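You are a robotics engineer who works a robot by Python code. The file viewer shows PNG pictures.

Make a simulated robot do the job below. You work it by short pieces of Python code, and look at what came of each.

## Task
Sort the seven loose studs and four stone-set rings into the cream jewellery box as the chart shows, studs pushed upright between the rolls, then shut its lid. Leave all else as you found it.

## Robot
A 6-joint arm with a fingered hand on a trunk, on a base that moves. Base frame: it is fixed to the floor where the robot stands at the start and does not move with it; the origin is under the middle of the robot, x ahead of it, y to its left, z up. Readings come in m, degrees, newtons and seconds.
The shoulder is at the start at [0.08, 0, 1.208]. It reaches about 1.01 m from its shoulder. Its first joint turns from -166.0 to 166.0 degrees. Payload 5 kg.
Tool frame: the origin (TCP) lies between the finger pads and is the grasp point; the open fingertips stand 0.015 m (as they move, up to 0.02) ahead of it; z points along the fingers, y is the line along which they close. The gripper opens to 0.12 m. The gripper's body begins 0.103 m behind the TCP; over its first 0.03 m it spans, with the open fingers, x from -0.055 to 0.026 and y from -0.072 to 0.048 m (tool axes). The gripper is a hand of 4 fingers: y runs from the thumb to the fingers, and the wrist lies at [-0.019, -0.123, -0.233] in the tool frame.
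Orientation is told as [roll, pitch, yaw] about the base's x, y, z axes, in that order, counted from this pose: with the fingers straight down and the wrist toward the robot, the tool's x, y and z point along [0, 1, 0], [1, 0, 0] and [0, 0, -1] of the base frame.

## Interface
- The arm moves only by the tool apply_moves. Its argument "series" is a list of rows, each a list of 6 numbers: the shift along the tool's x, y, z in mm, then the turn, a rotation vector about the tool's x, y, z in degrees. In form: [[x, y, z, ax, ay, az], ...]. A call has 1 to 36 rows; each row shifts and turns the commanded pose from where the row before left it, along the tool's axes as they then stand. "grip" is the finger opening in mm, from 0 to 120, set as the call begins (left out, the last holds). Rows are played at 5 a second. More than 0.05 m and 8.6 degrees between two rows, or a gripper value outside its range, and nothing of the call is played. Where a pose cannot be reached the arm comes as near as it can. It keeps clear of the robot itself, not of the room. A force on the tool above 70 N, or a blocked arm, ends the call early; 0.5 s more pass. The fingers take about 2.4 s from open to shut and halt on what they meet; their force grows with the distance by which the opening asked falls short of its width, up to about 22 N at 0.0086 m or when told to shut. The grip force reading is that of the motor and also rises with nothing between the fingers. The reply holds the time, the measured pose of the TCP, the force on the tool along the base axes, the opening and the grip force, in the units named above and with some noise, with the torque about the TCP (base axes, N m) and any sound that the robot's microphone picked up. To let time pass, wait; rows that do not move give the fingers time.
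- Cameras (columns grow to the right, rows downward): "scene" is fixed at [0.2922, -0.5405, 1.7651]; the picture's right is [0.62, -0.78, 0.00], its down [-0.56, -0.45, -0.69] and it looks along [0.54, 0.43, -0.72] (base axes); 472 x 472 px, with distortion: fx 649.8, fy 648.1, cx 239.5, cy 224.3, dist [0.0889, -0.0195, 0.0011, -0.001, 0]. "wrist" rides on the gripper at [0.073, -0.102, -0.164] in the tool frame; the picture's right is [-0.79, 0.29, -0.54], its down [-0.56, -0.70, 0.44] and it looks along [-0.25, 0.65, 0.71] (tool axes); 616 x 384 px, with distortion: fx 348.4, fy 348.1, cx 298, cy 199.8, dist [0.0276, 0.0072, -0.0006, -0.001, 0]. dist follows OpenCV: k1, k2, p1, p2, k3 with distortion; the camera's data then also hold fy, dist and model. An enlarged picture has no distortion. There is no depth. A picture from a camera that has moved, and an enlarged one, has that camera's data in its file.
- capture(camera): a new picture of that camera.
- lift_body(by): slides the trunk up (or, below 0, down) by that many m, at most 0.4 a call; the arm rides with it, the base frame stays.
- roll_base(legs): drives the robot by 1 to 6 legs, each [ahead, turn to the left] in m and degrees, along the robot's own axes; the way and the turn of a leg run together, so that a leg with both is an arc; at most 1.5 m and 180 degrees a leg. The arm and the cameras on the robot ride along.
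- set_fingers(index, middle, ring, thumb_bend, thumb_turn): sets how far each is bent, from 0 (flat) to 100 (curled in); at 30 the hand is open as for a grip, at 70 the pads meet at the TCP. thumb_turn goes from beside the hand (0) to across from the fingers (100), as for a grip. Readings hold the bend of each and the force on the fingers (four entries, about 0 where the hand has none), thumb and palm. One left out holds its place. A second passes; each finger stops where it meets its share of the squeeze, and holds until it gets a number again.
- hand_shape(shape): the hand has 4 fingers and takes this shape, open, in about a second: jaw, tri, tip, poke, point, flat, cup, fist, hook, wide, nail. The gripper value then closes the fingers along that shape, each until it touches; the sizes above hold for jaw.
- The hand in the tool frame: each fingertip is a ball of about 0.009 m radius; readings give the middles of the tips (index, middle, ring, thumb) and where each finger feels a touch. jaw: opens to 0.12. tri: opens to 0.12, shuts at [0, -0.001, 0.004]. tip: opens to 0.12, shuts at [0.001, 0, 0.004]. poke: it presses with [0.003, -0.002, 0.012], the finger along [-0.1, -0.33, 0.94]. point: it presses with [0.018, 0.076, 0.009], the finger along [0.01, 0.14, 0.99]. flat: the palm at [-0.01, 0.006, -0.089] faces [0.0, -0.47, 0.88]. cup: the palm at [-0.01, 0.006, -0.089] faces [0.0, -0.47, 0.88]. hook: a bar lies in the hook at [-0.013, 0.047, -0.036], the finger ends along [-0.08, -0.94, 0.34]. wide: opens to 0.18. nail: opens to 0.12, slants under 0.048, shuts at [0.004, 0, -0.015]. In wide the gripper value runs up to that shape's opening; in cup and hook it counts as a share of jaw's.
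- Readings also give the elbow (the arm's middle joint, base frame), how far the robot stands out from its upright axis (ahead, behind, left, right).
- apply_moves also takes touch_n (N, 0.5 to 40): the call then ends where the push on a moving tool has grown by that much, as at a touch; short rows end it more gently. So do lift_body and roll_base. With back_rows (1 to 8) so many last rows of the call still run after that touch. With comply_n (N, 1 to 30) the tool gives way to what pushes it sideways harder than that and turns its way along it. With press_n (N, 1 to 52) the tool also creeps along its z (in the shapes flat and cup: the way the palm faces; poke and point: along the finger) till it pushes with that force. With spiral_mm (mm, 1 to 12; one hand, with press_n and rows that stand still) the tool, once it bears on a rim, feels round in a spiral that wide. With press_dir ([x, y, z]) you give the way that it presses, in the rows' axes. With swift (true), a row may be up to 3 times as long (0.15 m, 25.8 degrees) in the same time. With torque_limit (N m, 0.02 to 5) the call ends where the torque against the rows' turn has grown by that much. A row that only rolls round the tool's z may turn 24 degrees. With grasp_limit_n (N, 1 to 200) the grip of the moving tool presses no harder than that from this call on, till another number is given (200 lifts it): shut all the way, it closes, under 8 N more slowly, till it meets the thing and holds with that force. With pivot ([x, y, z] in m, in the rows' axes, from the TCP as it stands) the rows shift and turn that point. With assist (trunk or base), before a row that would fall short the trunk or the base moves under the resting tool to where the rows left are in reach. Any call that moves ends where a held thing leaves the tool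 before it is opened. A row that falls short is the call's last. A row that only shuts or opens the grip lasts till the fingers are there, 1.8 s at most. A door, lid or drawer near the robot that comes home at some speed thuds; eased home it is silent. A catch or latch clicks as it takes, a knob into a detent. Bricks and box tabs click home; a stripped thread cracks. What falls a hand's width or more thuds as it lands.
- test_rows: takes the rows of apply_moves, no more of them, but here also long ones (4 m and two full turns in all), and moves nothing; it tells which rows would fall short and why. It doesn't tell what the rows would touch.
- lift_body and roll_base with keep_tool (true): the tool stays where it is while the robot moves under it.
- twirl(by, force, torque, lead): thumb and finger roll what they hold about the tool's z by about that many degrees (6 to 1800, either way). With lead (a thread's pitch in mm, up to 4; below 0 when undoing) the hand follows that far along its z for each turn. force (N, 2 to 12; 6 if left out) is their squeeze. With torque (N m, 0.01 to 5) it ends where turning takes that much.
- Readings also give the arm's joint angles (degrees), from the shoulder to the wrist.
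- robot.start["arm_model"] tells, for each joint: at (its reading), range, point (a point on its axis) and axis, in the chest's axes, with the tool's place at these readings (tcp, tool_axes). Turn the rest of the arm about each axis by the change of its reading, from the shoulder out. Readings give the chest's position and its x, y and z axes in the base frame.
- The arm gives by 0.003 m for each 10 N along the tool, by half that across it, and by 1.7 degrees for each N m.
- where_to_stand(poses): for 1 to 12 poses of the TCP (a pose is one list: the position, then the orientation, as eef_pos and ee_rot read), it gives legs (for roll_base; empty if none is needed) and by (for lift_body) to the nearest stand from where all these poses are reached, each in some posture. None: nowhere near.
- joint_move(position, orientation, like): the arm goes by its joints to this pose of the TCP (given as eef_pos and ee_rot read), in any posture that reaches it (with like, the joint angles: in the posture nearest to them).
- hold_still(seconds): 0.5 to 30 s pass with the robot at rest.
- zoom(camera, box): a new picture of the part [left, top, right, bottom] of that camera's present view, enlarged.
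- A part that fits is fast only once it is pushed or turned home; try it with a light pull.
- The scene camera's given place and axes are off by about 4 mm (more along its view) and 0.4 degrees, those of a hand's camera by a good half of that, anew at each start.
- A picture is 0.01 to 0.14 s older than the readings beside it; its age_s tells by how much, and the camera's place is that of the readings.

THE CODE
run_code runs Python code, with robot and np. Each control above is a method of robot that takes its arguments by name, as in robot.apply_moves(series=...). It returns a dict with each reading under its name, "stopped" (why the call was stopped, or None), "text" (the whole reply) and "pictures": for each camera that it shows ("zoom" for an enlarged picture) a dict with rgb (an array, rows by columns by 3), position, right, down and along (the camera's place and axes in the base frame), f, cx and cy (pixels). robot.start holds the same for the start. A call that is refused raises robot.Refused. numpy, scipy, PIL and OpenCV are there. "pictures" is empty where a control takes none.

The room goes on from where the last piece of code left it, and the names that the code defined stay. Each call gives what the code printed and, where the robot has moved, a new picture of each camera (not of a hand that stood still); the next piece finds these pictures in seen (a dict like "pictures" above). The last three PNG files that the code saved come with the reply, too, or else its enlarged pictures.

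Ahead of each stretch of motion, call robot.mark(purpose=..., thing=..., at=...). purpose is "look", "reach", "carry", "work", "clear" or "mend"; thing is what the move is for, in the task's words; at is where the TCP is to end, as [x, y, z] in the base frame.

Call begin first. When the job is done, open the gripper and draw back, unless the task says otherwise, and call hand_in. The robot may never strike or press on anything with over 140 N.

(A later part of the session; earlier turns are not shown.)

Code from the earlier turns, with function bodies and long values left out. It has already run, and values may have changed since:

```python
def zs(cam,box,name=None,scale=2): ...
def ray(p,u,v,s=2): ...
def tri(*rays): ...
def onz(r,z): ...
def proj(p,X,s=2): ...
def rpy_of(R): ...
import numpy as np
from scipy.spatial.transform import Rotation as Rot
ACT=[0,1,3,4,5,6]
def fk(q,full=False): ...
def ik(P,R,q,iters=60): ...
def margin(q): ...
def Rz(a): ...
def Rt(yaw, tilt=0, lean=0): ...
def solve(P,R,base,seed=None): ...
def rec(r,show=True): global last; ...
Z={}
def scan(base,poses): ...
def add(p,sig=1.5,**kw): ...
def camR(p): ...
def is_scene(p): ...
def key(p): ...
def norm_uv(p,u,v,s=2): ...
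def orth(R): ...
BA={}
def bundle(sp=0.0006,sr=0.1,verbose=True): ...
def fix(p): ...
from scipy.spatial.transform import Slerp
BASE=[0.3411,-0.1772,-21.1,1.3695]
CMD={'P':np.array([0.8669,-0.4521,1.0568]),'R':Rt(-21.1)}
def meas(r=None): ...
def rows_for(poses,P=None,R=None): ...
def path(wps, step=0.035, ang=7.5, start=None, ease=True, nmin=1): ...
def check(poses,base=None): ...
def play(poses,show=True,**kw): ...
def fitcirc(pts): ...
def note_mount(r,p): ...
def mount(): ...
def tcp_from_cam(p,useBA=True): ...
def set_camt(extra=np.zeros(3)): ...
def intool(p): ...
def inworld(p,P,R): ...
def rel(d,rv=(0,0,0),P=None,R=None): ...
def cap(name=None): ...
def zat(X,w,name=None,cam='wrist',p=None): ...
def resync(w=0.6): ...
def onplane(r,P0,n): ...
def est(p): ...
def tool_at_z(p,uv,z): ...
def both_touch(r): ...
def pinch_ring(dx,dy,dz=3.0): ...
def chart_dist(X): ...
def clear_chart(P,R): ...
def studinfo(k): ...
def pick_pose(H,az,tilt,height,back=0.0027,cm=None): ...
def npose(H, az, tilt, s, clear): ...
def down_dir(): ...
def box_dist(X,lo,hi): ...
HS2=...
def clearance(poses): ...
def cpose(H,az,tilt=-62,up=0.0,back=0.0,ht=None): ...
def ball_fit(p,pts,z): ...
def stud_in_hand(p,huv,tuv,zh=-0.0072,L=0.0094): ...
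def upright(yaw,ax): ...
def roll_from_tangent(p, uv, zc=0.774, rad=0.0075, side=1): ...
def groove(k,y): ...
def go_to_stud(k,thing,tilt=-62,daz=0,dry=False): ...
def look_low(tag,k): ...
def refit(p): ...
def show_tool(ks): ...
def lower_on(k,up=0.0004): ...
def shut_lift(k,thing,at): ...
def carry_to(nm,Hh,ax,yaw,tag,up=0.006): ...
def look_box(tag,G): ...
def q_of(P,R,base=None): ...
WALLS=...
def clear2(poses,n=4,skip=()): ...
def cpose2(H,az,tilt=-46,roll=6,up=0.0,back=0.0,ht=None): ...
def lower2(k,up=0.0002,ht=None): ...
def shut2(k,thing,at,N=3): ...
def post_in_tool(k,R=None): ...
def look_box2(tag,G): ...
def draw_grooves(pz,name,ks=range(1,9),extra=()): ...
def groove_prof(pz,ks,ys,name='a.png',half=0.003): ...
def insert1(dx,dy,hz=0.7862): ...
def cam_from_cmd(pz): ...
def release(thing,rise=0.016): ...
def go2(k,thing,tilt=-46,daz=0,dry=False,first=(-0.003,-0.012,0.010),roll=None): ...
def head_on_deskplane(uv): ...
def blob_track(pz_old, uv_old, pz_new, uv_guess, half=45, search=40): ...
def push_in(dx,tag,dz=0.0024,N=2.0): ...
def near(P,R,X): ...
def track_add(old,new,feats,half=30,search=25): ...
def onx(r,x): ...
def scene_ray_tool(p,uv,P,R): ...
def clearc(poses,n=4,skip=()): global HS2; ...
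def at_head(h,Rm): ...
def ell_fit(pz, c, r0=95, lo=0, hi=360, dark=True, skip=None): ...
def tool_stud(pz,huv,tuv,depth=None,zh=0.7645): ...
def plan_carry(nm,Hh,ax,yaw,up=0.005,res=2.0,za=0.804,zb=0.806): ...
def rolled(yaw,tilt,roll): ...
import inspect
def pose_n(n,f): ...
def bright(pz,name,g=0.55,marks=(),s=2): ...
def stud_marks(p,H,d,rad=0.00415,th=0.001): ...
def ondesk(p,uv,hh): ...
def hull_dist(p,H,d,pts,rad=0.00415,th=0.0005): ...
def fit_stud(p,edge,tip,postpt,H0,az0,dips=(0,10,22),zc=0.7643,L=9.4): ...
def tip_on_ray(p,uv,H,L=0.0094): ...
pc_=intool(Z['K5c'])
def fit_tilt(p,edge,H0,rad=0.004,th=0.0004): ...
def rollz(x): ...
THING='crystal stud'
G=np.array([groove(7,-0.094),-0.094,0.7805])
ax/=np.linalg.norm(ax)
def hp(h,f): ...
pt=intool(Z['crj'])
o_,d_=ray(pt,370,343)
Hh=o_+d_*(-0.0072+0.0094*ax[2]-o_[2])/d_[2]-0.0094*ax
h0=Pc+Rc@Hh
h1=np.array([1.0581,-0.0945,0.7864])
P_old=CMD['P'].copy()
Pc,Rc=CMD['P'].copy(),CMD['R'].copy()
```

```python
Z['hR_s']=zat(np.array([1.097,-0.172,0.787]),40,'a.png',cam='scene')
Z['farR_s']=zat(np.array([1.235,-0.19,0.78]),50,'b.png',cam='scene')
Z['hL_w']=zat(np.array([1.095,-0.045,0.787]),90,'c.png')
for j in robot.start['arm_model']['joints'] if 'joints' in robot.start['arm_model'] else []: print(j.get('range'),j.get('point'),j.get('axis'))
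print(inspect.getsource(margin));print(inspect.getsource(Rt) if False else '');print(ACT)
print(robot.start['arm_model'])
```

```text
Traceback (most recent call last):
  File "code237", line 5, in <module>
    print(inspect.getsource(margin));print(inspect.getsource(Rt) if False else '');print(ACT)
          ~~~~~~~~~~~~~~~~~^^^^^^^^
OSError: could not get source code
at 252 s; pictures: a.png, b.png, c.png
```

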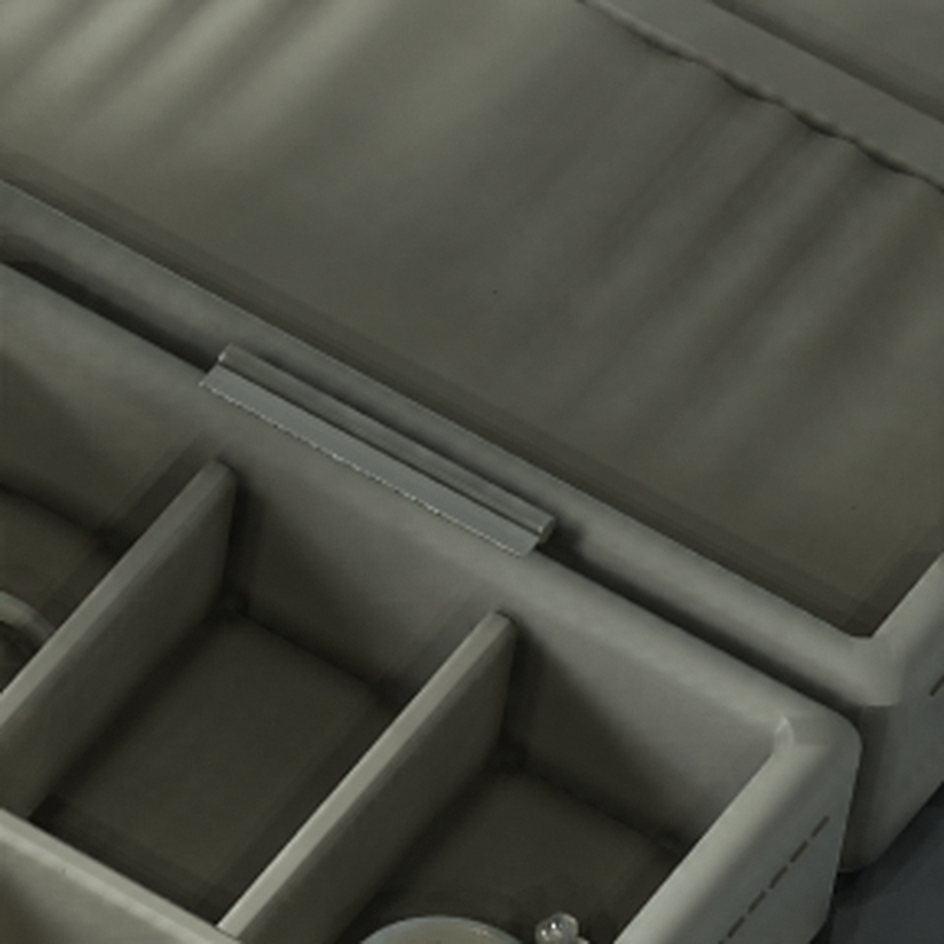

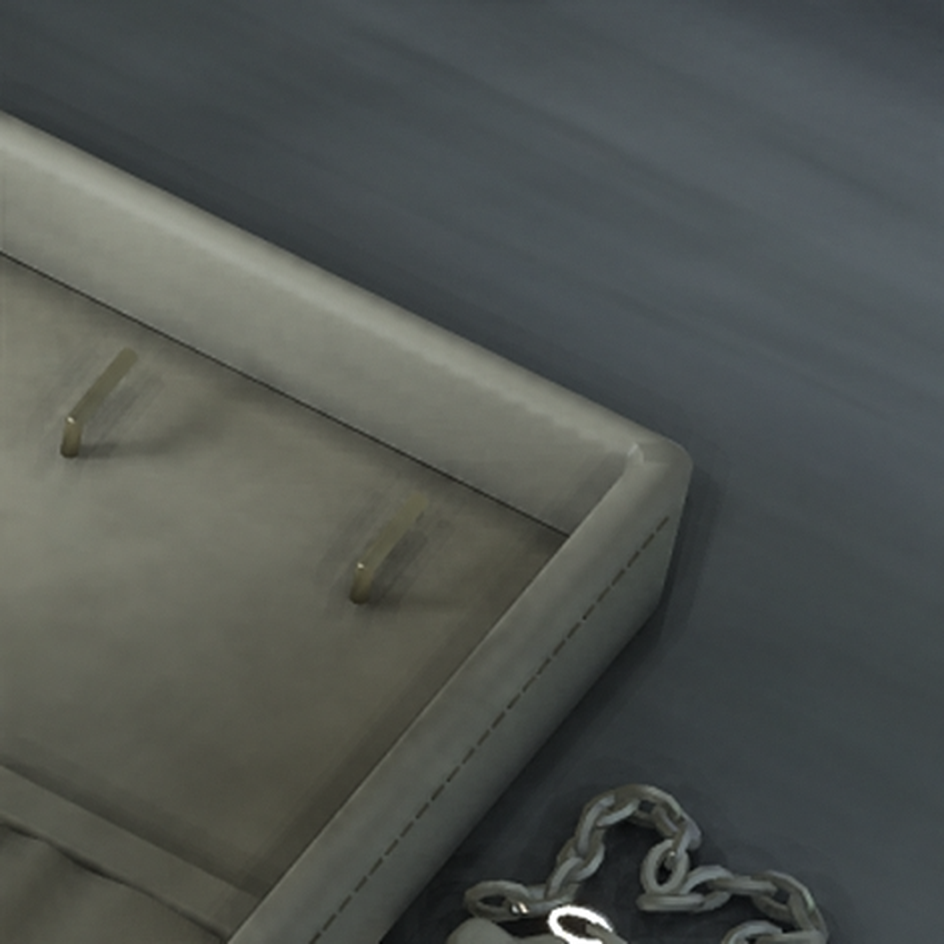

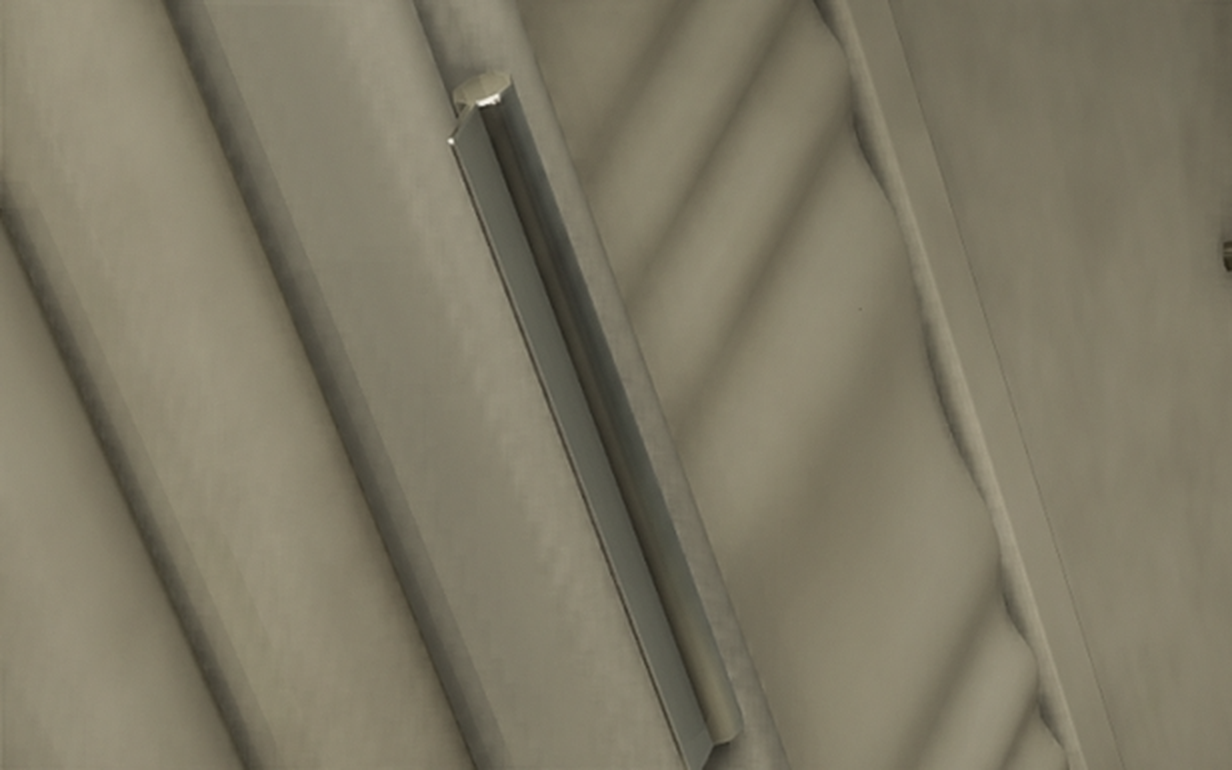

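```python
ps=fix(Z['hR_s']);pk=fix(Z['crk']);pl=fix(Z['crl'])
print('right pin, left end',tri(ray(ps,226,356),ray(pk,998,515)),tri(ray(ps,226,356),ray(pl,832,530)))
zp=0.7865
print('right pin ends',onz(ray(ps,226,356),zp),onz(ray(ps,546,528),zp))
pw=fix(Z['hL_w']);print('left pin',onz(ray(pw,483,88),zp),onz(ray(pw,712,728),zp))
pf=fix(Z['farR_s']);pls=fix(Z['lid_s']);plw=fix(Z['lid_w'])
for a,b in (((395,182),(618,189)),((486,226),(660,348)),((577,273),(697,485))): print('hook base',tri(ray(pls,*a),ray(plw,*b)))
for a,b in (((412,150),(658,163)),((503,195),(692,322)),((596,241),(730,457))): print('hook tip',tri(ray(pls,*a),ray(plw,*b)))
print('tab',tri(ray(pls,594,168),ray(plw,789,366)),tri(ray(pls,624,179),ray(plw,795,407)))
for z in (0.763,0.765): print('hooks 4,5',onz(ray(pf,69,455),z),onz(ray(pf,358,600),z),'inner foot of far wall',onz(ray(pf,5,253),z),onz(ray(pf,567,536),z))
for z in (0.784,0.786): print('rim crest',onz(ray(pf,5,140),z),onz(ray(pf,560,432),z),'corner',onz(ray(pf,655,455),z),'far silhouette',onz(ray(pf,300,264),z))
print('outer bottom corner',onz(ray(pf,655,612),0.763))
print(ACT);am=robot.start['arm_model'];print(am)
```

```text
right pin, left end (array([ 1.0965, -0.147 ,  0.7853]), [0.19, 0.19]) (array([ 1.0967, -0.147 ,  0.7854]), [0.03, 0.03])
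right pin ends [ 1.0958 -0.1474  0.7865] [ 1.0961 -0.1791  0.7865]
left pin [ 1.0935 -0.0299  0.7865] [ 1.0933 -0.0612  0.7865]
hook base (array([ 1.2178, -0.0378,  0.7689]), [0.43, 0.43])
hook base (array([ 1.2187, -0.0749,  0.7688]), [0.07, 0.07])
hook base (array([ 1.2187, -0.1117,  0.7689]), [0.17, 0.17])
hook tip (array([ 1.2286, -0.0371,  0.7756]), [0.22, 0.22])
hook tip (array([ 1.2298, -0.0742,  0.7744]), [0.29, 0.29])
hook tip (array([ 1.2303, -0.1113,  0.775 ]), [0.16, 0.16])
tab (array([ 1.2477, -0.0977,  0.7894]), [0.8, 0.8]) (array([ 1.249 , -0.1091,  0.789 ]), [0.06, 0.06])
hooks 4,5 [ 1.2236 -0.1467  0.763 ] [ 1.2241 -0.1838  0.763 ] inner foot of far wall [ 1.2471 -0.1243  0.763 ] [ 1.2474 -0.1974  0.763 ]
hooks 4,5 [ 1.2217 -0.1475  0.765 ] [ 1.2222 -0.1845  0.765 ] inner foot of far wall [ 1.2452 -0.1251  0.765 ] [ 1.2455 -0.1981  0.765 ]
rim crest [ 1.243  -0.1235  0.784 ] [ 1.2412 -0.196   0.784 ] corner [ 1.2446 -0.2061  0.784 ] far silhouette [ 1.2464 -0.16    0.784 ]
rim crest [ 1.2411 -0.1244  0.786 ] [ 1.2393 -0.1967  0.786 ] corner [ 1.2427 -0.2067  0.786 ] far silhouette [ 1.2445 -0.1608  0.786 ]
outer bottom corner [ 1.2431 -0.2109  0.763 ]
[0, 1, 3, 4, 5, 6]
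{'at': [12.79, 23.76, 0.0, 127.19, 8.4, -114.39, -6.78], 'range': [[-164.0, 164.0], [-66.0, 124.0], [0.0, 0.0], [2.0, 147.0], [-164.0, 164.0], [-115.0, 115.0], [-172.0, 172.0]], 'point': [[0.0799, 0.0, 0.1051], [0.0799, 0.0, 0.0001], [0.1279, -0.0109, -0.1117], [0.2744, -0.0441, -0.3569], [0.3589, -0.0633, -0.2807], [0.4684, -0.0882, -0.0786], [0.5105, -0.0882, -0.1345]], 'axis': [[0.0001, 0.0, -1.0], [-0.2214, -0.9752, 0.0], [0.0, 0.0, 0.0], [-0.2214, -0.9752, 0.0], [0.4736, -0.1075, 0.8742], [-0.0945, -0.993, -0.0709], [0.6019, -0.0002, -0.7985]], 'slides': [False, False, False, False, False, False, False], 'tcp': [0.5913, -0.0688, -0.3116], 'tool_axes': [[0.0002, 1.0, -0.0001], [1.0, -0.0002, 0.0001], [0.0001, -0.0001, -1.0]]}
at 252 s; pictures: none, as the robot has not moved
```

```python
BY=np.radians(0.65);UH=np.array([-np.sin(BY),np.cos(BY),0]);EX=np.array([np.cos(BY),np.sin(BY),0]);EZ=np.array([0,0,1.])
def hingept(y): return np.array([1.0966-0.0113*(y+0.147),y,0.7853])
def lidpt(y,th,r,n):
    t=np.radians(th);return hingept(y)+(EX*np.cos(t)+EZ*np.sin(t))*r+(-EX*np.sin(t)+EZ*np.cos(t))*n
def lidR(phi,tilt,yaw=0): return Rot.from_rotvec(-UH*np.radians(phi)).as_matrix()@Rt(0.65+yaw,tilt)
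PC=np.array([0.004,-0.0007,-0.0155])
def solve_any(P,R,base,seed):
    bx,by,bh,sz=base;q,e=ik(Rz(-bh)@(np.array(P)-[bx,by,sz]),Rz(-bh)@R,seed);return (q if e<1e-4 else None)
import types
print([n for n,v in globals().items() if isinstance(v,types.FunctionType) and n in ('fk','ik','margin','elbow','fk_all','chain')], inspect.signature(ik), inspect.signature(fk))
print(last['elbow'],last['chest position'],last['joint angles'],{k:v for k,v in last.items() if 'stand' in k or 'trunk' in k})
print(robot.start.keys())
def plan(y,tilt0,tilt1,phimax,sz,phiend=40):
    pp=[]
    for th in np.arange(0,113,8.):
        f=th/112;R=lidR(3+(phimax-3)*f,tilt0+(tilt1-tilt0)*min(1,f*1.3));pp.append((lidpt(y,th,0.148,-0.0045)-R@PC,R))
    for th in np.arange(120,177,8.):
        f=(th-112)/64;R=lidR(phimax+(phiend-phimax)*f,tilt1);pp.append((lidpt(y,th,0.145,0.008)-R@np.array([0.003,-0.02,-0.016]),R))
    base=BASE[:3]+[sz];q=solve(*pp[0],base)
    if q is None: return None
    Q=[]
    for p,r in pp:
        q=solve_any(p,r,base,q)
        if q is None: return None
        Q.append(q.copy())
    return np.array(Q)
for sz in (1.25,1.15,1.05):
  for y,t0,t1 in ((-0.168,-5,-30),(-0.130,-5,-30),(-0.168,-15,-40),(-0.168,0,25)):
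    Q=plan(y,t0,t1,88,sz)
    if Q is None: print(sz,y,t1,None);continue
    print(sz,y,t0,t1,'min bend %.0f'%np.abs(Q[:,5]).min(),'q4 %.0f..%.0f'%(Q[:,4].min(),Q[:,4].max()),'q6 %.0f..%.0f'%(Q[:,6].min(),Q[:,6].max()),'elbow %.0f..%.0f'%(Q[:,3].min(),Q[:,3].max()),'q2 %.0f..%.0f'%(Q[:,1].min(),Q[:,1].max()),'step %.0f'%np.abs(np.diff(Q,axis=0)).max())
```

```text
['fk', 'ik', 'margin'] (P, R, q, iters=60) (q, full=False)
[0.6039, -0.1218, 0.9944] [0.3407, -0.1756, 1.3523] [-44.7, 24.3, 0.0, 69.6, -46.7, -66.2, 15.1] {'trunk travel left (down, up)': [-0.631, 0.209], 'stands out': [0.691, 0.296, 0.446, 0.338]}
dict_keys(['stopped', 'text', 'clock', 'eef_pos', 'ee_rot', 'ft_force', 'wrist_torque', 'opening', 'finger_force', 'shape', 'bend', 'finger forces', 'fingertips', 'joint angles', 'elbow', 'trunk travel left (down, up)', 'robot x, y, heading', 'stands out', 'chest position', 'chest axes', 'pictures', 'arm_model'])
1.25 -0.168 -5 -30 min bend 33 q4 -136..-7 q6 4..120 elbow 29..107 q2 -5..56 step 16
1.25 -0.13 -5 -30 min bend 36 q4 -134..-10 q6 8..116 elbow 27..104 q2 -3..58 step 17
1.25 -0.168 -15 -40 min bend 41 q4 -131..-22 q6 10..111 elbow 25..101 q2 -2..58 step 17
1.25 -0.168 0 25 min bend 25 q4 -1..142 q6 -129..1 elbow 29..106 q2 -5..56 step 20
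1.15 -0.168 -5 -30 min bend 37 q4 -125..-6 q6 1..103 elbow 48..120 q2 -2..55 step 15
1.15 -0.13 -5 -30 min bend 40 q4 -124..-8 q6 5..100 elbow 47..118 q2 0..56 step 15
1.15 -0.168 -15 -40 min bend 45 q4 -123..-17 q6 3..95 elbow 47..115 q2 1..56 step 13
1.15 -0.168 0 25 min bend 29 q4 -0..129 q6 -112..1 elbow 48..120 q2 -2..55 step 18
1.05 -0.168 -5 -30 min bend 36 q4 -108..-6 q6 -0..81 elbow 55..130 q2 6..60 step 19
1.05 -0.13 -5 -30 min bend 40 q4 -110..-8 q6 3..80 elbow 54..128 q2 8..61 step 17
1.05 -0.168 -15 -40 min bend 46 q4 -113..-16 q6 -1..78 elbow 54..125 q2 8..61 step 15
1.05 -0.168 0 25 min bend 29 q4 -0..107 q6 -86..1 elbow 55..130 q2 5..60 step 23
at 252 s; pictures: none, as the robot has not moved
```

```python
PJ=np.array([0.003,-0.0005,0.005]);TB=np.array([0.0,-0.0135,0.0045])
HJ={k:HS2[k] for k in ('cam','wrist','flange','imcp','rmcp','palm')}
HJ.update({'tmcp':((0.002,-0.042,-0.056),0.014),'tip':((0.001,-0.027,-0.017),0.011)})
def clearj(pp,n=5):
    res={}
    for P,R in pp:
        for k,(c,rad) in HJ.items():
            X=P+R@np.array(c)
            for o,(lo,hi) in WALLS.items():
                if o=='back': hi=[1.096,0.002,0.788]
                res[k+'/'+o]=min(res.get(k+'/'+o,9),box_dist(X,lo,hi)-rad)
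            res[k+'/chart']=min(res.get(k+'/chart',9),chart_dist(X)-rad)
    return [(k,round(float(v)*1e3)) for k,v in sorted(res.items(),key=lambda kv:kv[1])[:n]]
def phi1(th): return np.interp(th,[0,50,100,112],[2,44,81,85])
def swing1(y,t0,t1,ths,r=0.148,n=-0.004):
    out=[]
    for th in ths:
        R=lidR(phi1(th),np.interp(th,[0,60],[t0,t1]));out.append((lidpt(y,th,r,n)-R@PJ,R))
    return out
def swing2(y,t1,ths,phiend=52):
    out=[]
    for th in ths:
        R=lidR(np.interp(th,[112,172],[85,phiend]),t1);out.append((lidpt(y,th,0.134,0)-R@TB,R))
    return out
def track(pp,sz,q=None):
    base=BASE[:3]+[sz];q=solve(*pp[0],base) if q is None else q;Q=[]
    for p,r in pp:
        if q is None: return None
        q=solve_any(p,r,base,q)
        if q is None: return None
        Q.append(q.copy())
    return np.array(Q)
for sz in (1.25,1.22,1.18):
  for t0,t1 in ((-10,-22),(-18,-18),(-24,-24)):
    pp=swing1(-0.168,t0,t1,np.arange(0,113,7.))+swing2(-0.168,t1,np.arange(119,173,7.))
    Q=track(pp,sz)
    if Q is None: print(sz,t0,None);continue
    print(sz,t0,t1,'min bend %.0f'%np.abs(Q[:,5]).min(),'q4 %.0f..%.0f'%(Q[:,4].min(),Q[:,4].max()),'q6 %.0f..%.0f'%(Q[:,6].min(),Q[:,6].max()),'elbow %.0f..%.0f'%(Q[:,3].min(),Q[:,3].max()),'step %.0f'%np.abs(np.diff(Q,axis=0)).max(),'end',np.round(Q[-1,ACT]),clearj(pp,4) if sz==1.22 else '')
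print(q_of([1.15,-0.14,0.85],lidR(2,-25)))
```

```text
1.25 -10 -22 min bend 29 q4 -136..-14 q6 6..123 elbow 33..108 step 15 end [-40.  -9. 108. -83. -36.  66.] 
1.25 -18 -18 min bend 25 q4 -140..-24 q6 9..129 elbow 28..109 step 18 end [-38. -10. 109. -79. -31.  65.] 
1.25 -24 -24 min bend 32 q4 -135..-33 q6 13..120 elbow 20..107 step 21 end [-41.  -8. 107. -85. -39.  66.] 
1.22 -10 -22 min bend 29 q4 -132..-13 q6 4..118 elbow 39..113 step 16 end [-40.  -8. 113. -76. -37.  58.] [('tip/front', 16), ('tip/cells', 20), ('tip/desk', 31), ('wrist/desk', 33)]
1.22 -18 -18 min bend 24 q4 -136..-23 q6 7..124 elbow 36..114 step 19 end [-38.  -9. 114. -71. -32.  56.] [('tip/front', 16), ('tip/cells', 21), ('tip/desk', 31), ('cam/chart', 32)]
1.22 -24 -24 min bend 32 q4 -131..-30 q6 9..115 elbow 32..112 step 15 end [-41.  -8. 112. -78. -40.  58.] [('tip/front', 16), ('cam/chart', 16), ('tip/cells', 20), ('cam/front', 30)]
1.18 -10 -22 min bend 29 q4 -126..-12 q6 3..109 elbow 45..118 step 16 end [-40.  -7. 118. -68. -39.  47.] 
1.18 -18 -18 min bend 24 q4 -129..-21 q6 4..115 elbow 43..120 step 19 end [-38.  -8. 120. -61. -35.  44.] 
1.18 -24 -24 min bend 32 q4 -125..-28 q6 6..107 elbow 40..117 step 15 end [-41.  -7. 117. -71. -41.  48.] 
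([-35.0, 37.0, 61.0, -31.0, -65.0, 10.0], 50)
at 252 s; pictures: none, as the robot has not moved
```

```python
THING='lid of the jewellery box'
YL=-0.1675
Pc,Rc=CMD['P'].copy(),CMD['R'].copy();Rg=lidR(2,-12);sl=Slerp([0,1],Rot.from_matrix([Rc,Rg]))
pp=path([(Pc+[0.004,-0.003,0.022],sl(0.1).as_matrix()),([1.12,-0.14,0.838],sl(0.7).as_matrix()),([1.17,-0.165,0.842],Rg)],step=0.036,ang=7.5)
print(len(pp),check(pp),clear2(pp,3),track([pp[-1]],1.22))
robot.mark(purpose='reach',thing=THING,at=[1.245,-0.170,0.786])
r=play(pp,grip=40)
r=rec(robot.hand_shape(shape='jaw'));print(r['fingertips'],r['bend'])
r=rec(robot.lift_body(by=-0.13,keep_tool=True));print(r['chest position'],r['joint angles'],r['elbow']);BASE[3]=r['chest position'][2]
cap();resync(0.9);print(CMD['P'],rpy_of(CMD['R']))
Z['all_s']=zs('scene',[215,215,365,345],'a.png')
```

```text
6 ('margin 46, max step 8', array([-27.,  39.,  60., -15., -60.,   5.])) [('ib/back', 26.3), ('ib-idip/back', 27.1), ('idip/back', 30.9)] [[-27.4127  43.1386   0.      73.9102 -13.4033 -78.6218  -0.1193]]
t 253.8 rows 6 stop None pos [1.1684, -0.1664, 0.8444] err mm [-1.6 -1.4  2.4] deg [-0.2   0.3  -0.36] F [-0.7, 0.4, 0.5] open 0.0394 ff [0.0, 0.0, 0.0, 0.1, 0.1, 0.0] chest z 1.3523
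  tips [0.0033, 0.0288, -0.0152] [0.0028, -0.0305, -0.0165] {"joints allow a turn about the tool's z of": [50.0, -60.0], 'stops so far': 1}
t 254.7 stop None pos [1.1685, -0.1665, 0.8439] rot [-12.2, -1.9, 0.4] F [0.4, -0.2, -0.5] open 0.1077 ff [0.0, 0.1, 0.1, 0.0, 0.0, 0.0]
[[0.008, 0.0676, 0.0036], [-0.0134, 0.062, 0.0049], [-0.0362, 0.0639, 0.0014], [0.0013, -0.0688, 0.002]] [31.0, 35.0, 33.0, 35.0, 98.0]
t 257.4 stop None pos [1.1686, -0.1663, 0.8443] rot [-12.2, -1.9, 0.4] F [0.4, 0.5, -0.4] open 0.1129 ff [0.0, 0.0, 0.0, 0.1, 0.1, 0.0]
[0.3404, -0.1767, 1.2209] [-27.2, 43.3, 0.0, 73.6, -13.7, -78.6, -0.1] [0.7203, -0.1735, 0.9518]
[ 1.1697 -0.1657  0.8432] [-12.2129  -1.8951   0.4489]
at 259 s; pictures: scene, wrist, a.png
```

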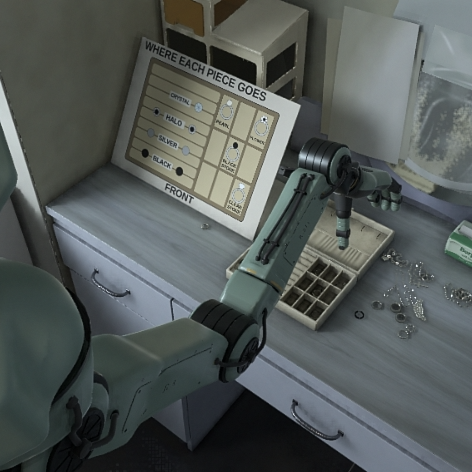

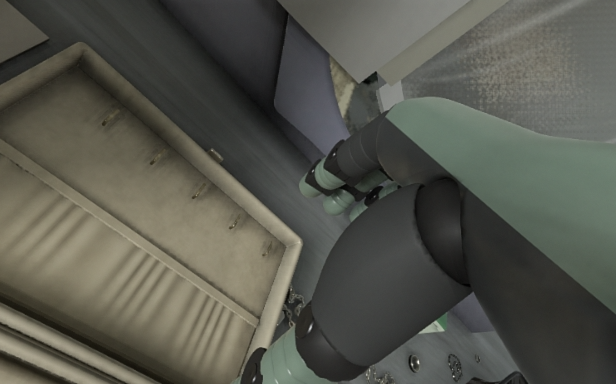

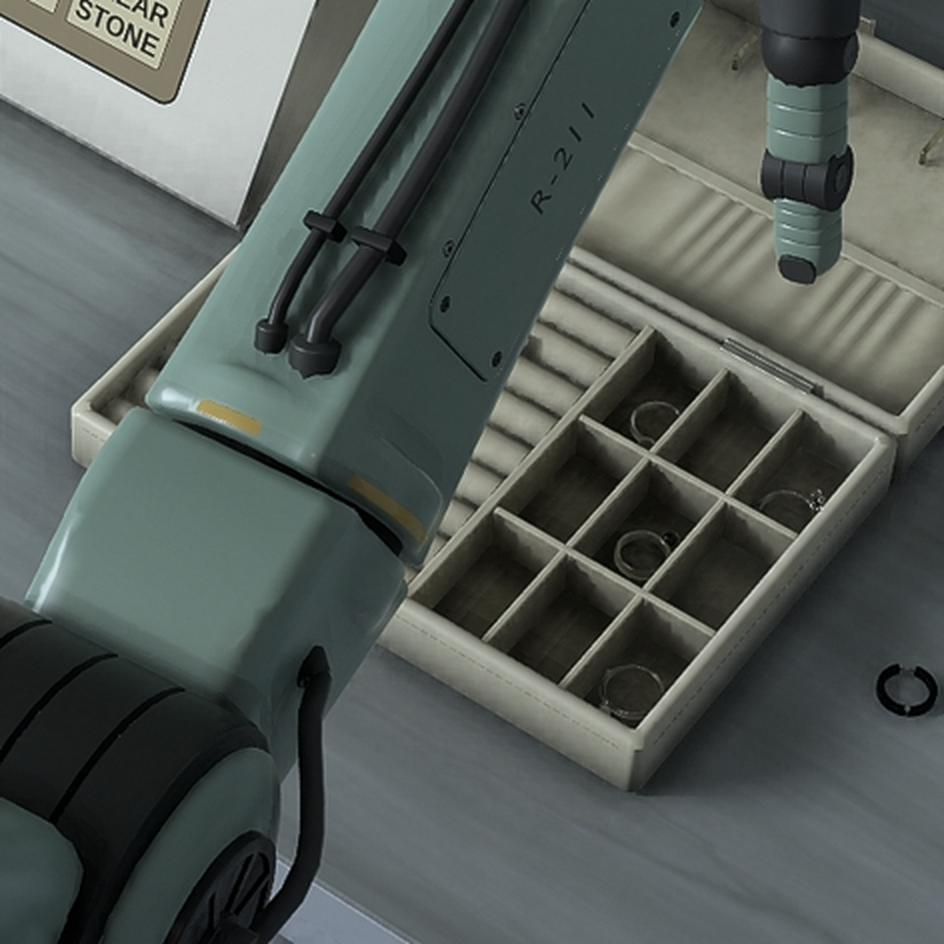

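```python
Z['lid_w2']=zs('wrist',[130,130,330,290],'c.png')
Pc,Rc=CMD['P'].copy(),CMD['R'].copy();Rg=lidR(2,-10);sl=Slerp([0,1],Rot.from_matrix([Rc,Rg]))
Pp=lidpt(YL,0,0.148,-0.004)-Rg@PJ;print(Pp)
h1=Pp+[0,0,0.021]
pp=[(Pc+(h1-Pc)*[a,a,f],sl(a).as_matrix()) for a,f in ((0.06,0.01),(0.2,0.05),(0.38,0.12),(0.56,0.22),(0.72,0.36),(0.85,0.52),(0.94,0.7),(0.99,0.87),(1,0.97),(1,1))]
print(check(pp),clearj(pp,3))
r=play(pp,grip=24);cap();print(r['fingertips'],r['bend'])
Z['lid_a']=zs('wrist',[170,150,370,310],'a.png')
Z['lid_as']=zat(Pp,60,'b.png',cam='scene')
```

```text
[ 1.2452 -0.1679  0.7868]
('margin 37, max step 5', array([-26.,  56.,  42., -12., -60.,   3.])) [('tip/desk', 52), ('cam/chart', 57), ('tip/back', 76)]
t 264.0 rows 10 stop None pos [1.2453, -0.167, 0.8067] err mm [ 0.1  0.9 -1.1] deg [-0.1  -0.    0.15] F [-0.3, -0.1, -0.3] open 0.0241 ff [0.0, 0.0, 0.1, 0.0, 0.1, 0.0] chest z 1.221
  tips [0.0084, 0.0215, 0.0058] [0.0008, -0.0222, 0.0041] {"joints allow a turn about the tool's z of": [30.0, -30.0], 'stops so far': 1}
[[0.0084, 0.0215, 0.0058], [-0.0136, 0.0219, 0.0057], [-0.0365, 0.0223, 0.0003], [0.0008, -0.0222, 0.0041]] [62.0, 62.0, 62.0, 62.0, 100.0]
at 264 s; pictures: scene, wrist, c.png, a.png, b.png
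```

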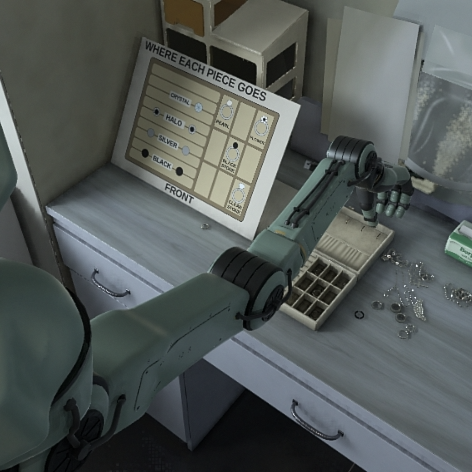

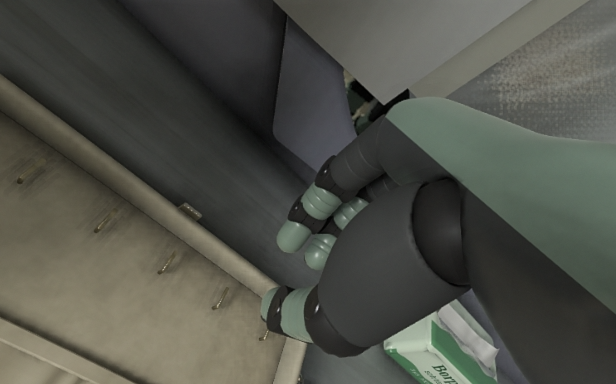

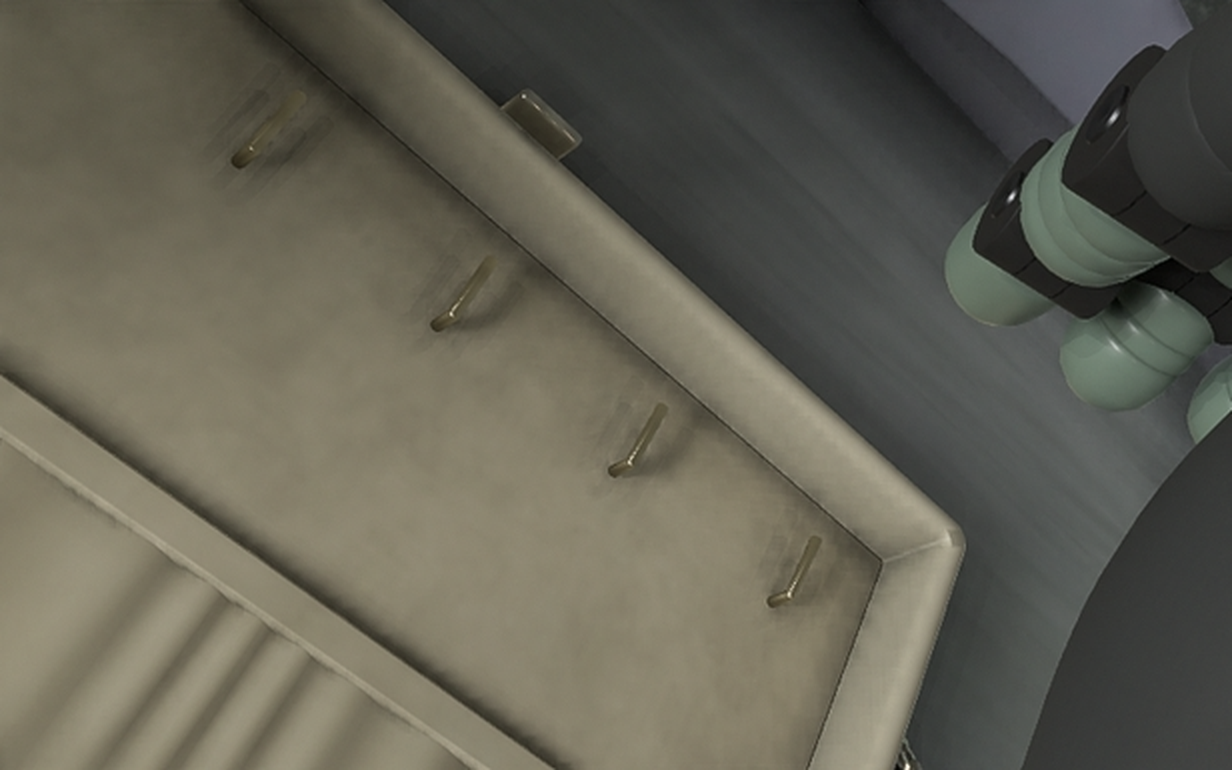

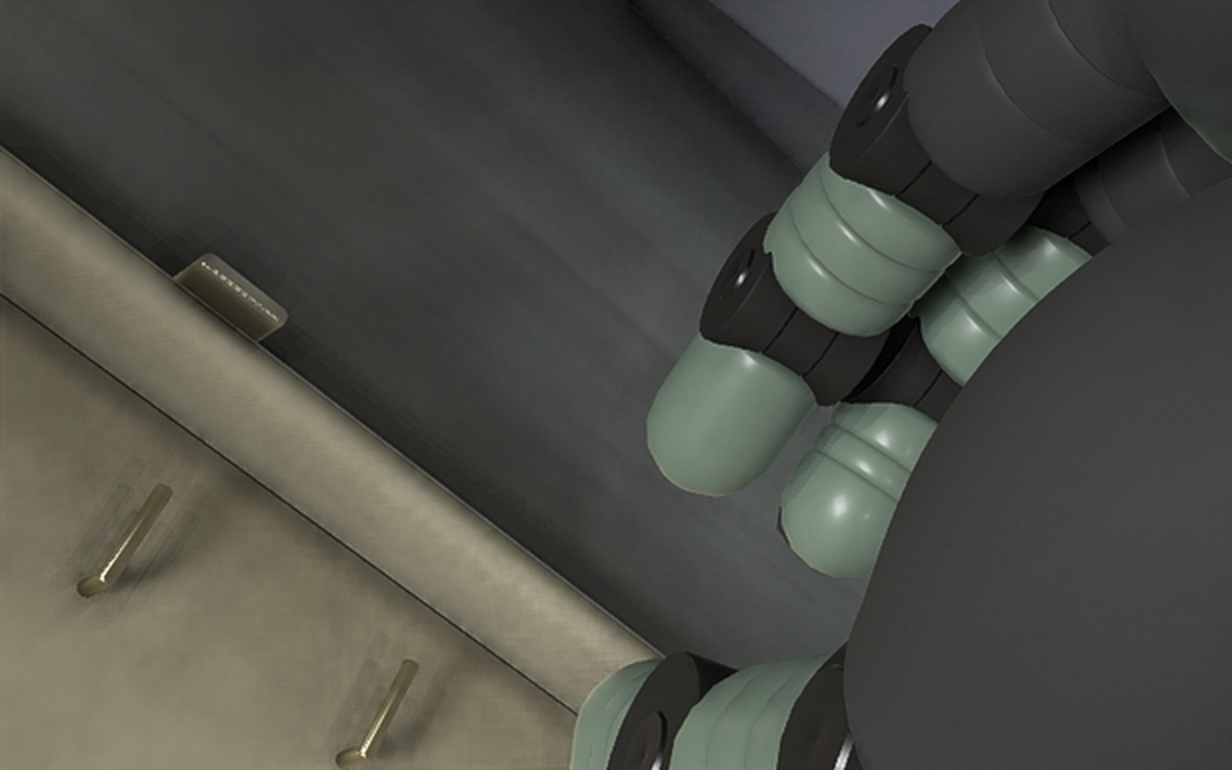

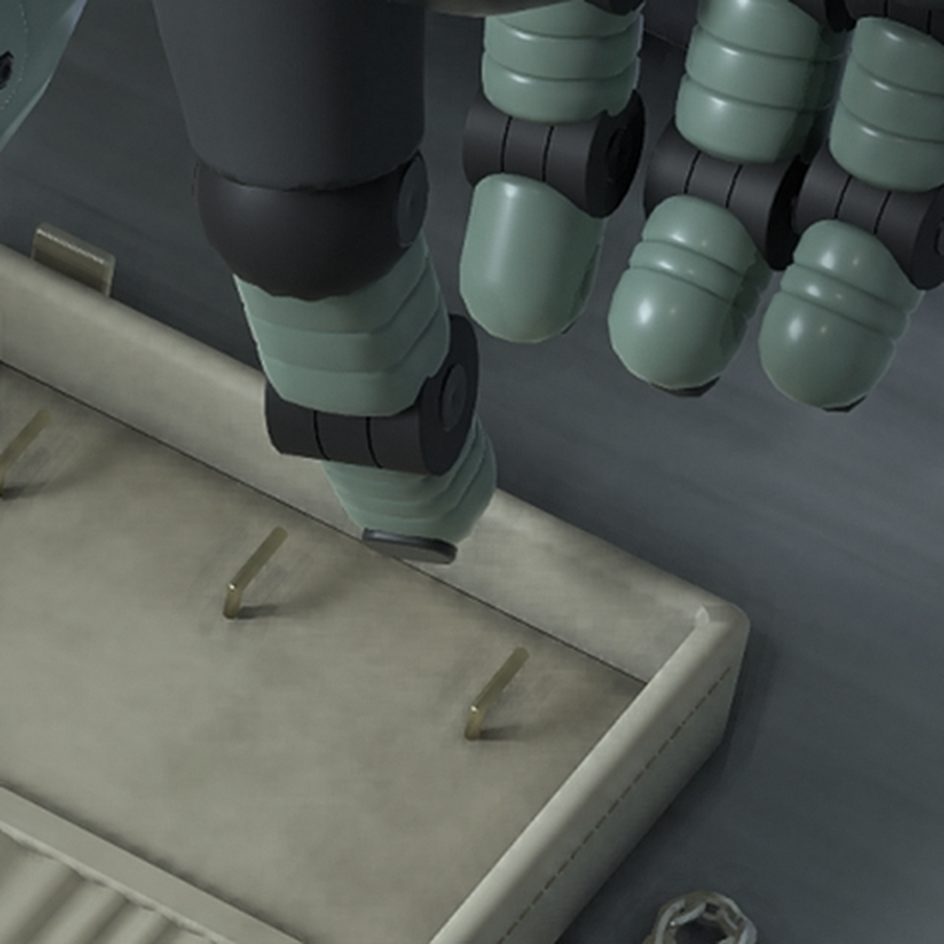

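```python
for k,x in (('hk2',(1.2187,-0.0749,0.7688)),('hk3',(1.2187,-0.1117,0.7689)),('hk4',(1.219,-0.149,0.7689)),('hk5',(1.219,-0.186,0.7689)),('tabL',(1.248,-0.0977,0.7894)),('tabR',(1.249,-0.109,0.789)),('lidin',(1.2415,-0.205,0.769))): BA['X'][k]=np.array(x)
add(Z['lid_w2'],sig=2,hk2=(240,160),hk3=(438,324),hk4=(616,470),hk5=(774,601),tabL=(525,93),tabR=(578,140),lidin=(882,562))
add(Z['lid_a'],sig=2,hk3=(87,588),hk4=(346,760),tabL=(208,258),tabR=(284,315))
add(Z['lid_as'],sig=2,hk4=(232,613),hk5=(472,735),tabL=(42,227),tabR=(113,260))
add(Z['lid_w'],sig=3,hk2=(662,347),hk3=(699,484),tabL=(787,367),tabR=(793,407))
P_old=CMD['P'].copy();refit(Z['lid_a']);print('moved',CMD['P']-P_old,meas()[0])
for k in ('hk2','hk3','hk4','hk5','tabL','tabR','lidin'): print(k,BA['X'][k])
zb=np.mean([BA['X'][k][2] for k in ('hk3','hk4','hk5')])
pa=fix(Z['lid_a']);pb=fix(Z['lid_w2']);pc_=fix(Z['lid_as'])
print('inner foot',onz(ray(pa,3,297),zb),onz(ray(pa,575,713),zb),onz(ray(pb,880,560),zb),onz(ray(pc_,645,683),zb))
# far silhouette of the rim from three views: lines in the x-z plane
for p,uv in ((pa,(560,575)),(pb,(760,345)),(pc_,(600,540))):
    print([np.round(onz(ray(p,*uv),z)[[0,1]],4) for z in (0.782,0.785)])
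```

```text
['rms 0.4986856049751818']
pose [ 1.2457 -0.1668  0.8071] [-10.1  -2.1   0.8] noise [-0.12 -0.22  0.19  0.03 -0.   -0.  ]
moved [ 0.0005  0.0011 -0.0007] [ 1.2453 -0.167   0.8067]
hk2 [ 1.2177 -0.0746  0.7694]
hk3 [ 1.2177 -0.1114  0.7698]
hk4 [ 1.2186 -0.1489  0.769 ]
hk5 [ 1.2191 -0.1858  0.7688]
tabL [ 1.2485 -0.0979  0.7885]
tabR [ 1.2492 -0.1088  0.7881]
Traceback (most recent call last):
  File "code243", line 7, in <module>
    for k in ('hk2','hk3','hk4','hk5','tabL','tabR','lidin'): print(k,BA['X'][k])
                                                                      ~~~~~~~^^^
KeyError: 'lidin'
at 264 s; pictures: none, as the robot has not moved
```

```python
zb=0.7692
pa=fix(Z['lid_a']);pb=fix(Z['lid_w2']);pc_=fix(Z['lid_as'])
print('inner foot',onz(ray(pa,3,297),zb),onz(ray(pa,575,713),zb),onz(ray(pb,880,560),zb),onz(ray(pc_,645,683),zb))
for p,uv in ((pa,(560,575)),(pb,(760,345)),(pc_,(600,540))):
    print([np.round(onz(ray(p,*uv),z)[[0,1]],4) for z in (0.780,0.782,0.785)])
print('thumb',CMD['P']+CMD['R']@last['fingertips'][3],'index',CMD['P']+CMD['R']@last['fingertips'][0],'middle',CMD['P']+CMD['R']@last['fingertips'][1])
# where the thumb's joints lie in the tool, from the two cameras
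for nm,a,b in (('thumb IP hub',(648,740),(452,398)),('index DIP hub',(743,277),(620,152))):
    print(nm)
zz=Z['lid_a'];pt=intool(zz)
for nm,uv,x in (('thumb IP',(648,742),0.011),('index DIP',(743,277),0.0175),('index PIP',(882,100),0.018)):
    o_,d_=ray(pt,*uv);print(nm,o_+d_*(x-o_[0])/d_[0])
for nm,uv,x in (('thumb IP',(452,398),-0.010),('index DIP',(620,152),-0.001),('thumb MCP',(413,207),-0.013)):
    o_,d_=ray(pc_,*uv);o_=CMD['R'].T@(o_-CMD['P']);d_=CMD['R'].T@d_;print(nm,o_+d_*(x-o_[0])/d_[0])
```

```text
inner foot [ 1.2403 -0.0851  0.7692] [ 1.2413 -0.1758  0.7692] [ 1.2413 -0.203   0.7692] [ 1.2414 -0.1994  0.7692]
[array([ 1.2499, -0.1597]), array([ 1.2486, -0.1587]), array([ 1.2466, -0.1571])]
[array([ 1.2505, -0.1568]), array([ 1.2486, -0.1558]), array([ 1.2459, -0.1544])]
[array([ 1.2511, -0.1852]), array([ 1.2491, -0.1859]), array([ 1.2462, -0.187 ])]
thumb [ 1.2237 -0.1671  0.8021] index [ 1.2673 -0.1593  0.8007] middle [ 1.2679 -0.1809  0.8046]
thumb IP hub
index DIP hub
thumb IP [ 0.011  -0.0319 -0.0195]
index DIP [ 0.0175  0.0305 -0.0124]
index PIP [ 0.018   0.046  -0.0356]
thumb IP [-0.01   -0.0278 -0.019 ]
index DIP [-0.001   0.0337 -0.0115]
thumb MCP [-0.013  -0.0412 -0.0628]
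at 264 s; pictures: none, as the robot has not moved
```

```python
Pc,Rc=CMD['P'].copy(),CMD['R'].copy();tg=np.array([1.2449,-0.1672,0.7815])
r=play([(Pc+(tg-Pc)*[a,a,f],Rc) for a,f in ((0.6,0.25),(1,0.5),(1,0.7),(1,0.82),(1,0.92),(1,1))],touch_n=2.0);cap()
Z['lid_b']=zs('wrist',[170,170,370,330],'a.png')
Z['lid_bs']=zat(Pp,60,'b.png',cam='scene')
p=fix(Z['lid_b']);print({f:tuple(int(v) for v in np.round(proj(p,BA['X'][f]))) for f in ('hk3','hk4','tabL','tabR')})
```

```text
t 265.9 rows 6 stop stopped in row 6: the force on the tool changed by as much as was asked; the commanded pose now lies on the row's line, as far along as the tool got pos [1.2451, -0.1697, 0.7858] err mm [ 0.2 -2.5  4.3] deg [-0.14 -0.14  0.02] F [-0.6, -0.2, -0.1] open 0.0243 ff [0.0, 0.1, 0.0, 0.0, 0.3, 0.0] chest z 1.221
  tips [0.0084, 0.0215, 0.0058] [0.0008, -0.0222, 0.0041] {'touch': [None, None, None, [0.003, -0.0263, 0.0163]], "joints allow a turn about the tool's z of": [30.0, -30.0], 'stops so far': 1, 'stopped in row 6': "the force on the tool changed by as much as was asked; the commanded pose now lies on the row's line, as far along as the tool got"}
{'hk3': (166, 435), 'hk4': (439, 624), 'tabL': (294, 80), 'tabR': (375, 144)}
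at 266 s; pictures: scene, wrist, a.png, b.png
```

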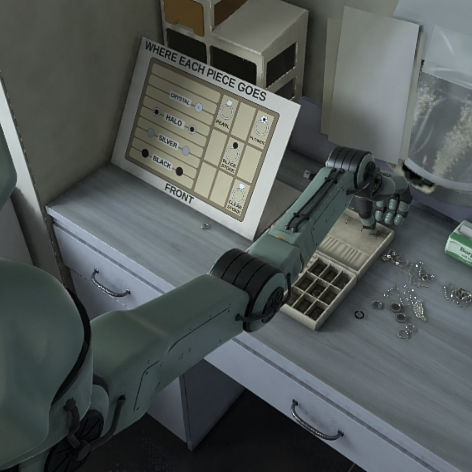

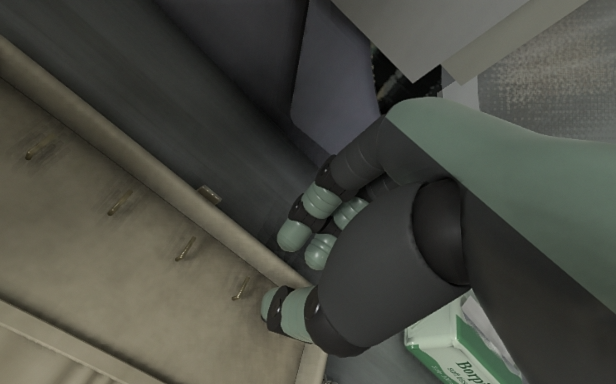

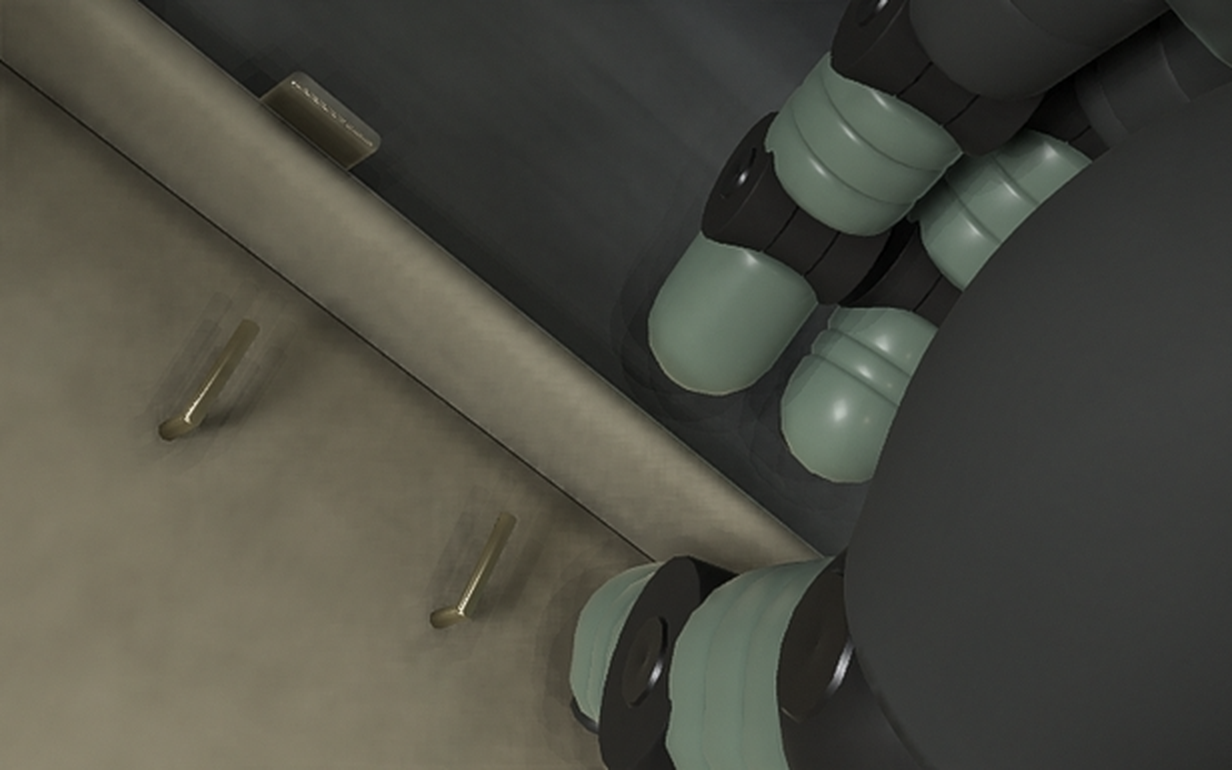

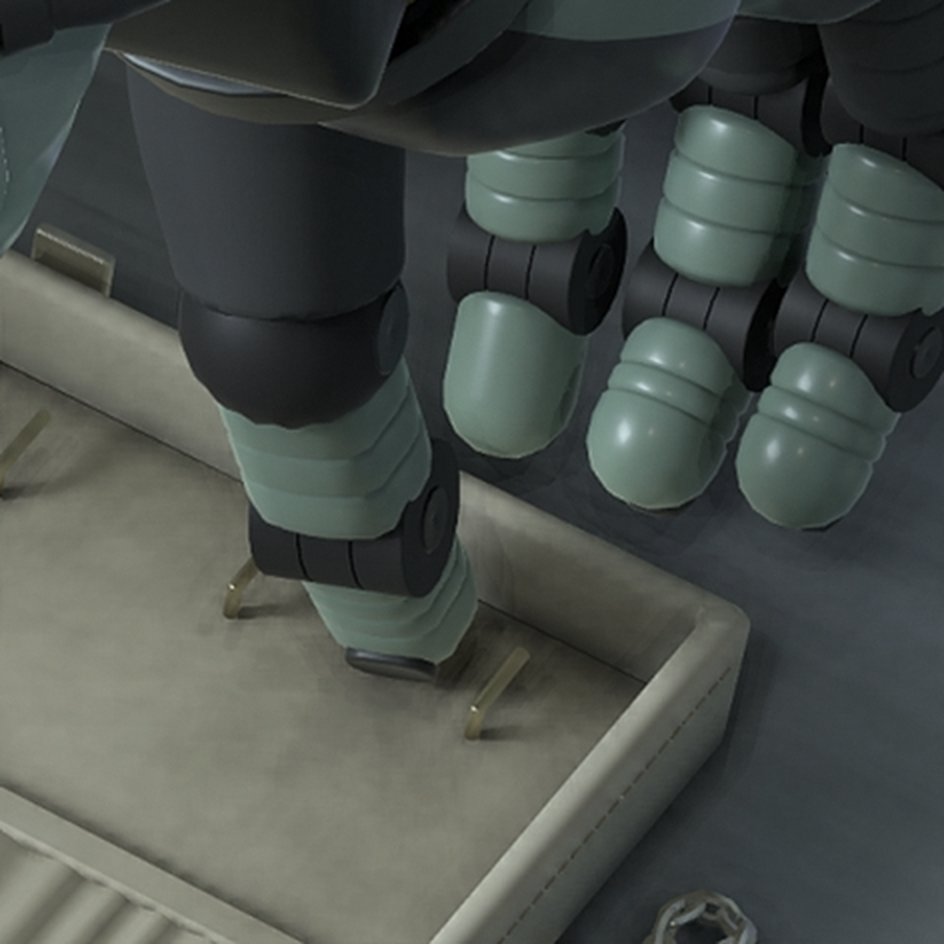

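```python
add(Z['lid_b'],sig=2,hk3=(167,432),hk4=(440,619),tabL=(297,76),tabR=(377,141));refit(Z['lid_b'])
Pc,Rc=CMD['P'].copy(),CMD['R'].copy()
r=play([(Pc+[1.2448-Pc[0],0,0.0002],Rc)]*5,grip=0,grasp_limit_n=6);cap();print(r['fingertips'],r['bend'])
Z['lid_c']=zs('wrist',[170,170,370,330],'a.png')
Z['lid_cs']=zat(Pp,60,'b.png',cam='scene')
print([np.round(CMD['P']+CMD['R']@np.array(t),4) for t in r['touch'] if t])
```

```text
['rms 0.4978532236829171']
pose [ 1.2453 -0.1684  0.7853] [-10.   -2.1   0.8] noise [-0.12  0.23 -0.08 -0.02 -0.01 -0.02]
t 268.0 rows 5 stop None pos [1.2448, -0.1698, 0.7856] err mm [ 0.  -1.4  0.1] deg [-0.3  -0.13  0.12] F [-0.1, -0.4, -0.2] open 0.0024 ff [2.5, 1.2, 2.5, 0.0, 6.5, 0.0] chest z 1.221
  tips [0.0085, 0.009, 0.0039] [0.0003, -0.0123, 0.0041] {'mean force': [-0.9, -0.35, 0.3], 'touch': [[0.0076, 0.0011, 0.0036], [-0.0144, 0.0015, 0.0046], [-0.0353, 0.0008, 0.007], [0.0006, -0.0043, 0.0036]], "joints allow a turn about the tool's z of": [30.0, -30.0], 'stops so far': 1}
[[0.0085, 0.009, 0.0039], [-0.0149, 0.0084, 0.0046], [-0.0365, 0.005, 0.0013], [0.0003, -0.0123, 0.0041]] [70.0, 70.0, 71.0, 69.0, 100.0]
[array([ 1.246 , -0.1615,  0.7807]), array([ 1.2466, -0.1833,  0.7835]), array([ 1.2461, -0.2044,  0.7848]), array([ 1.2406, -0.1685,  0.7817])]
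at 268 s; pictures: scene, wrist, a.png, b.png
```

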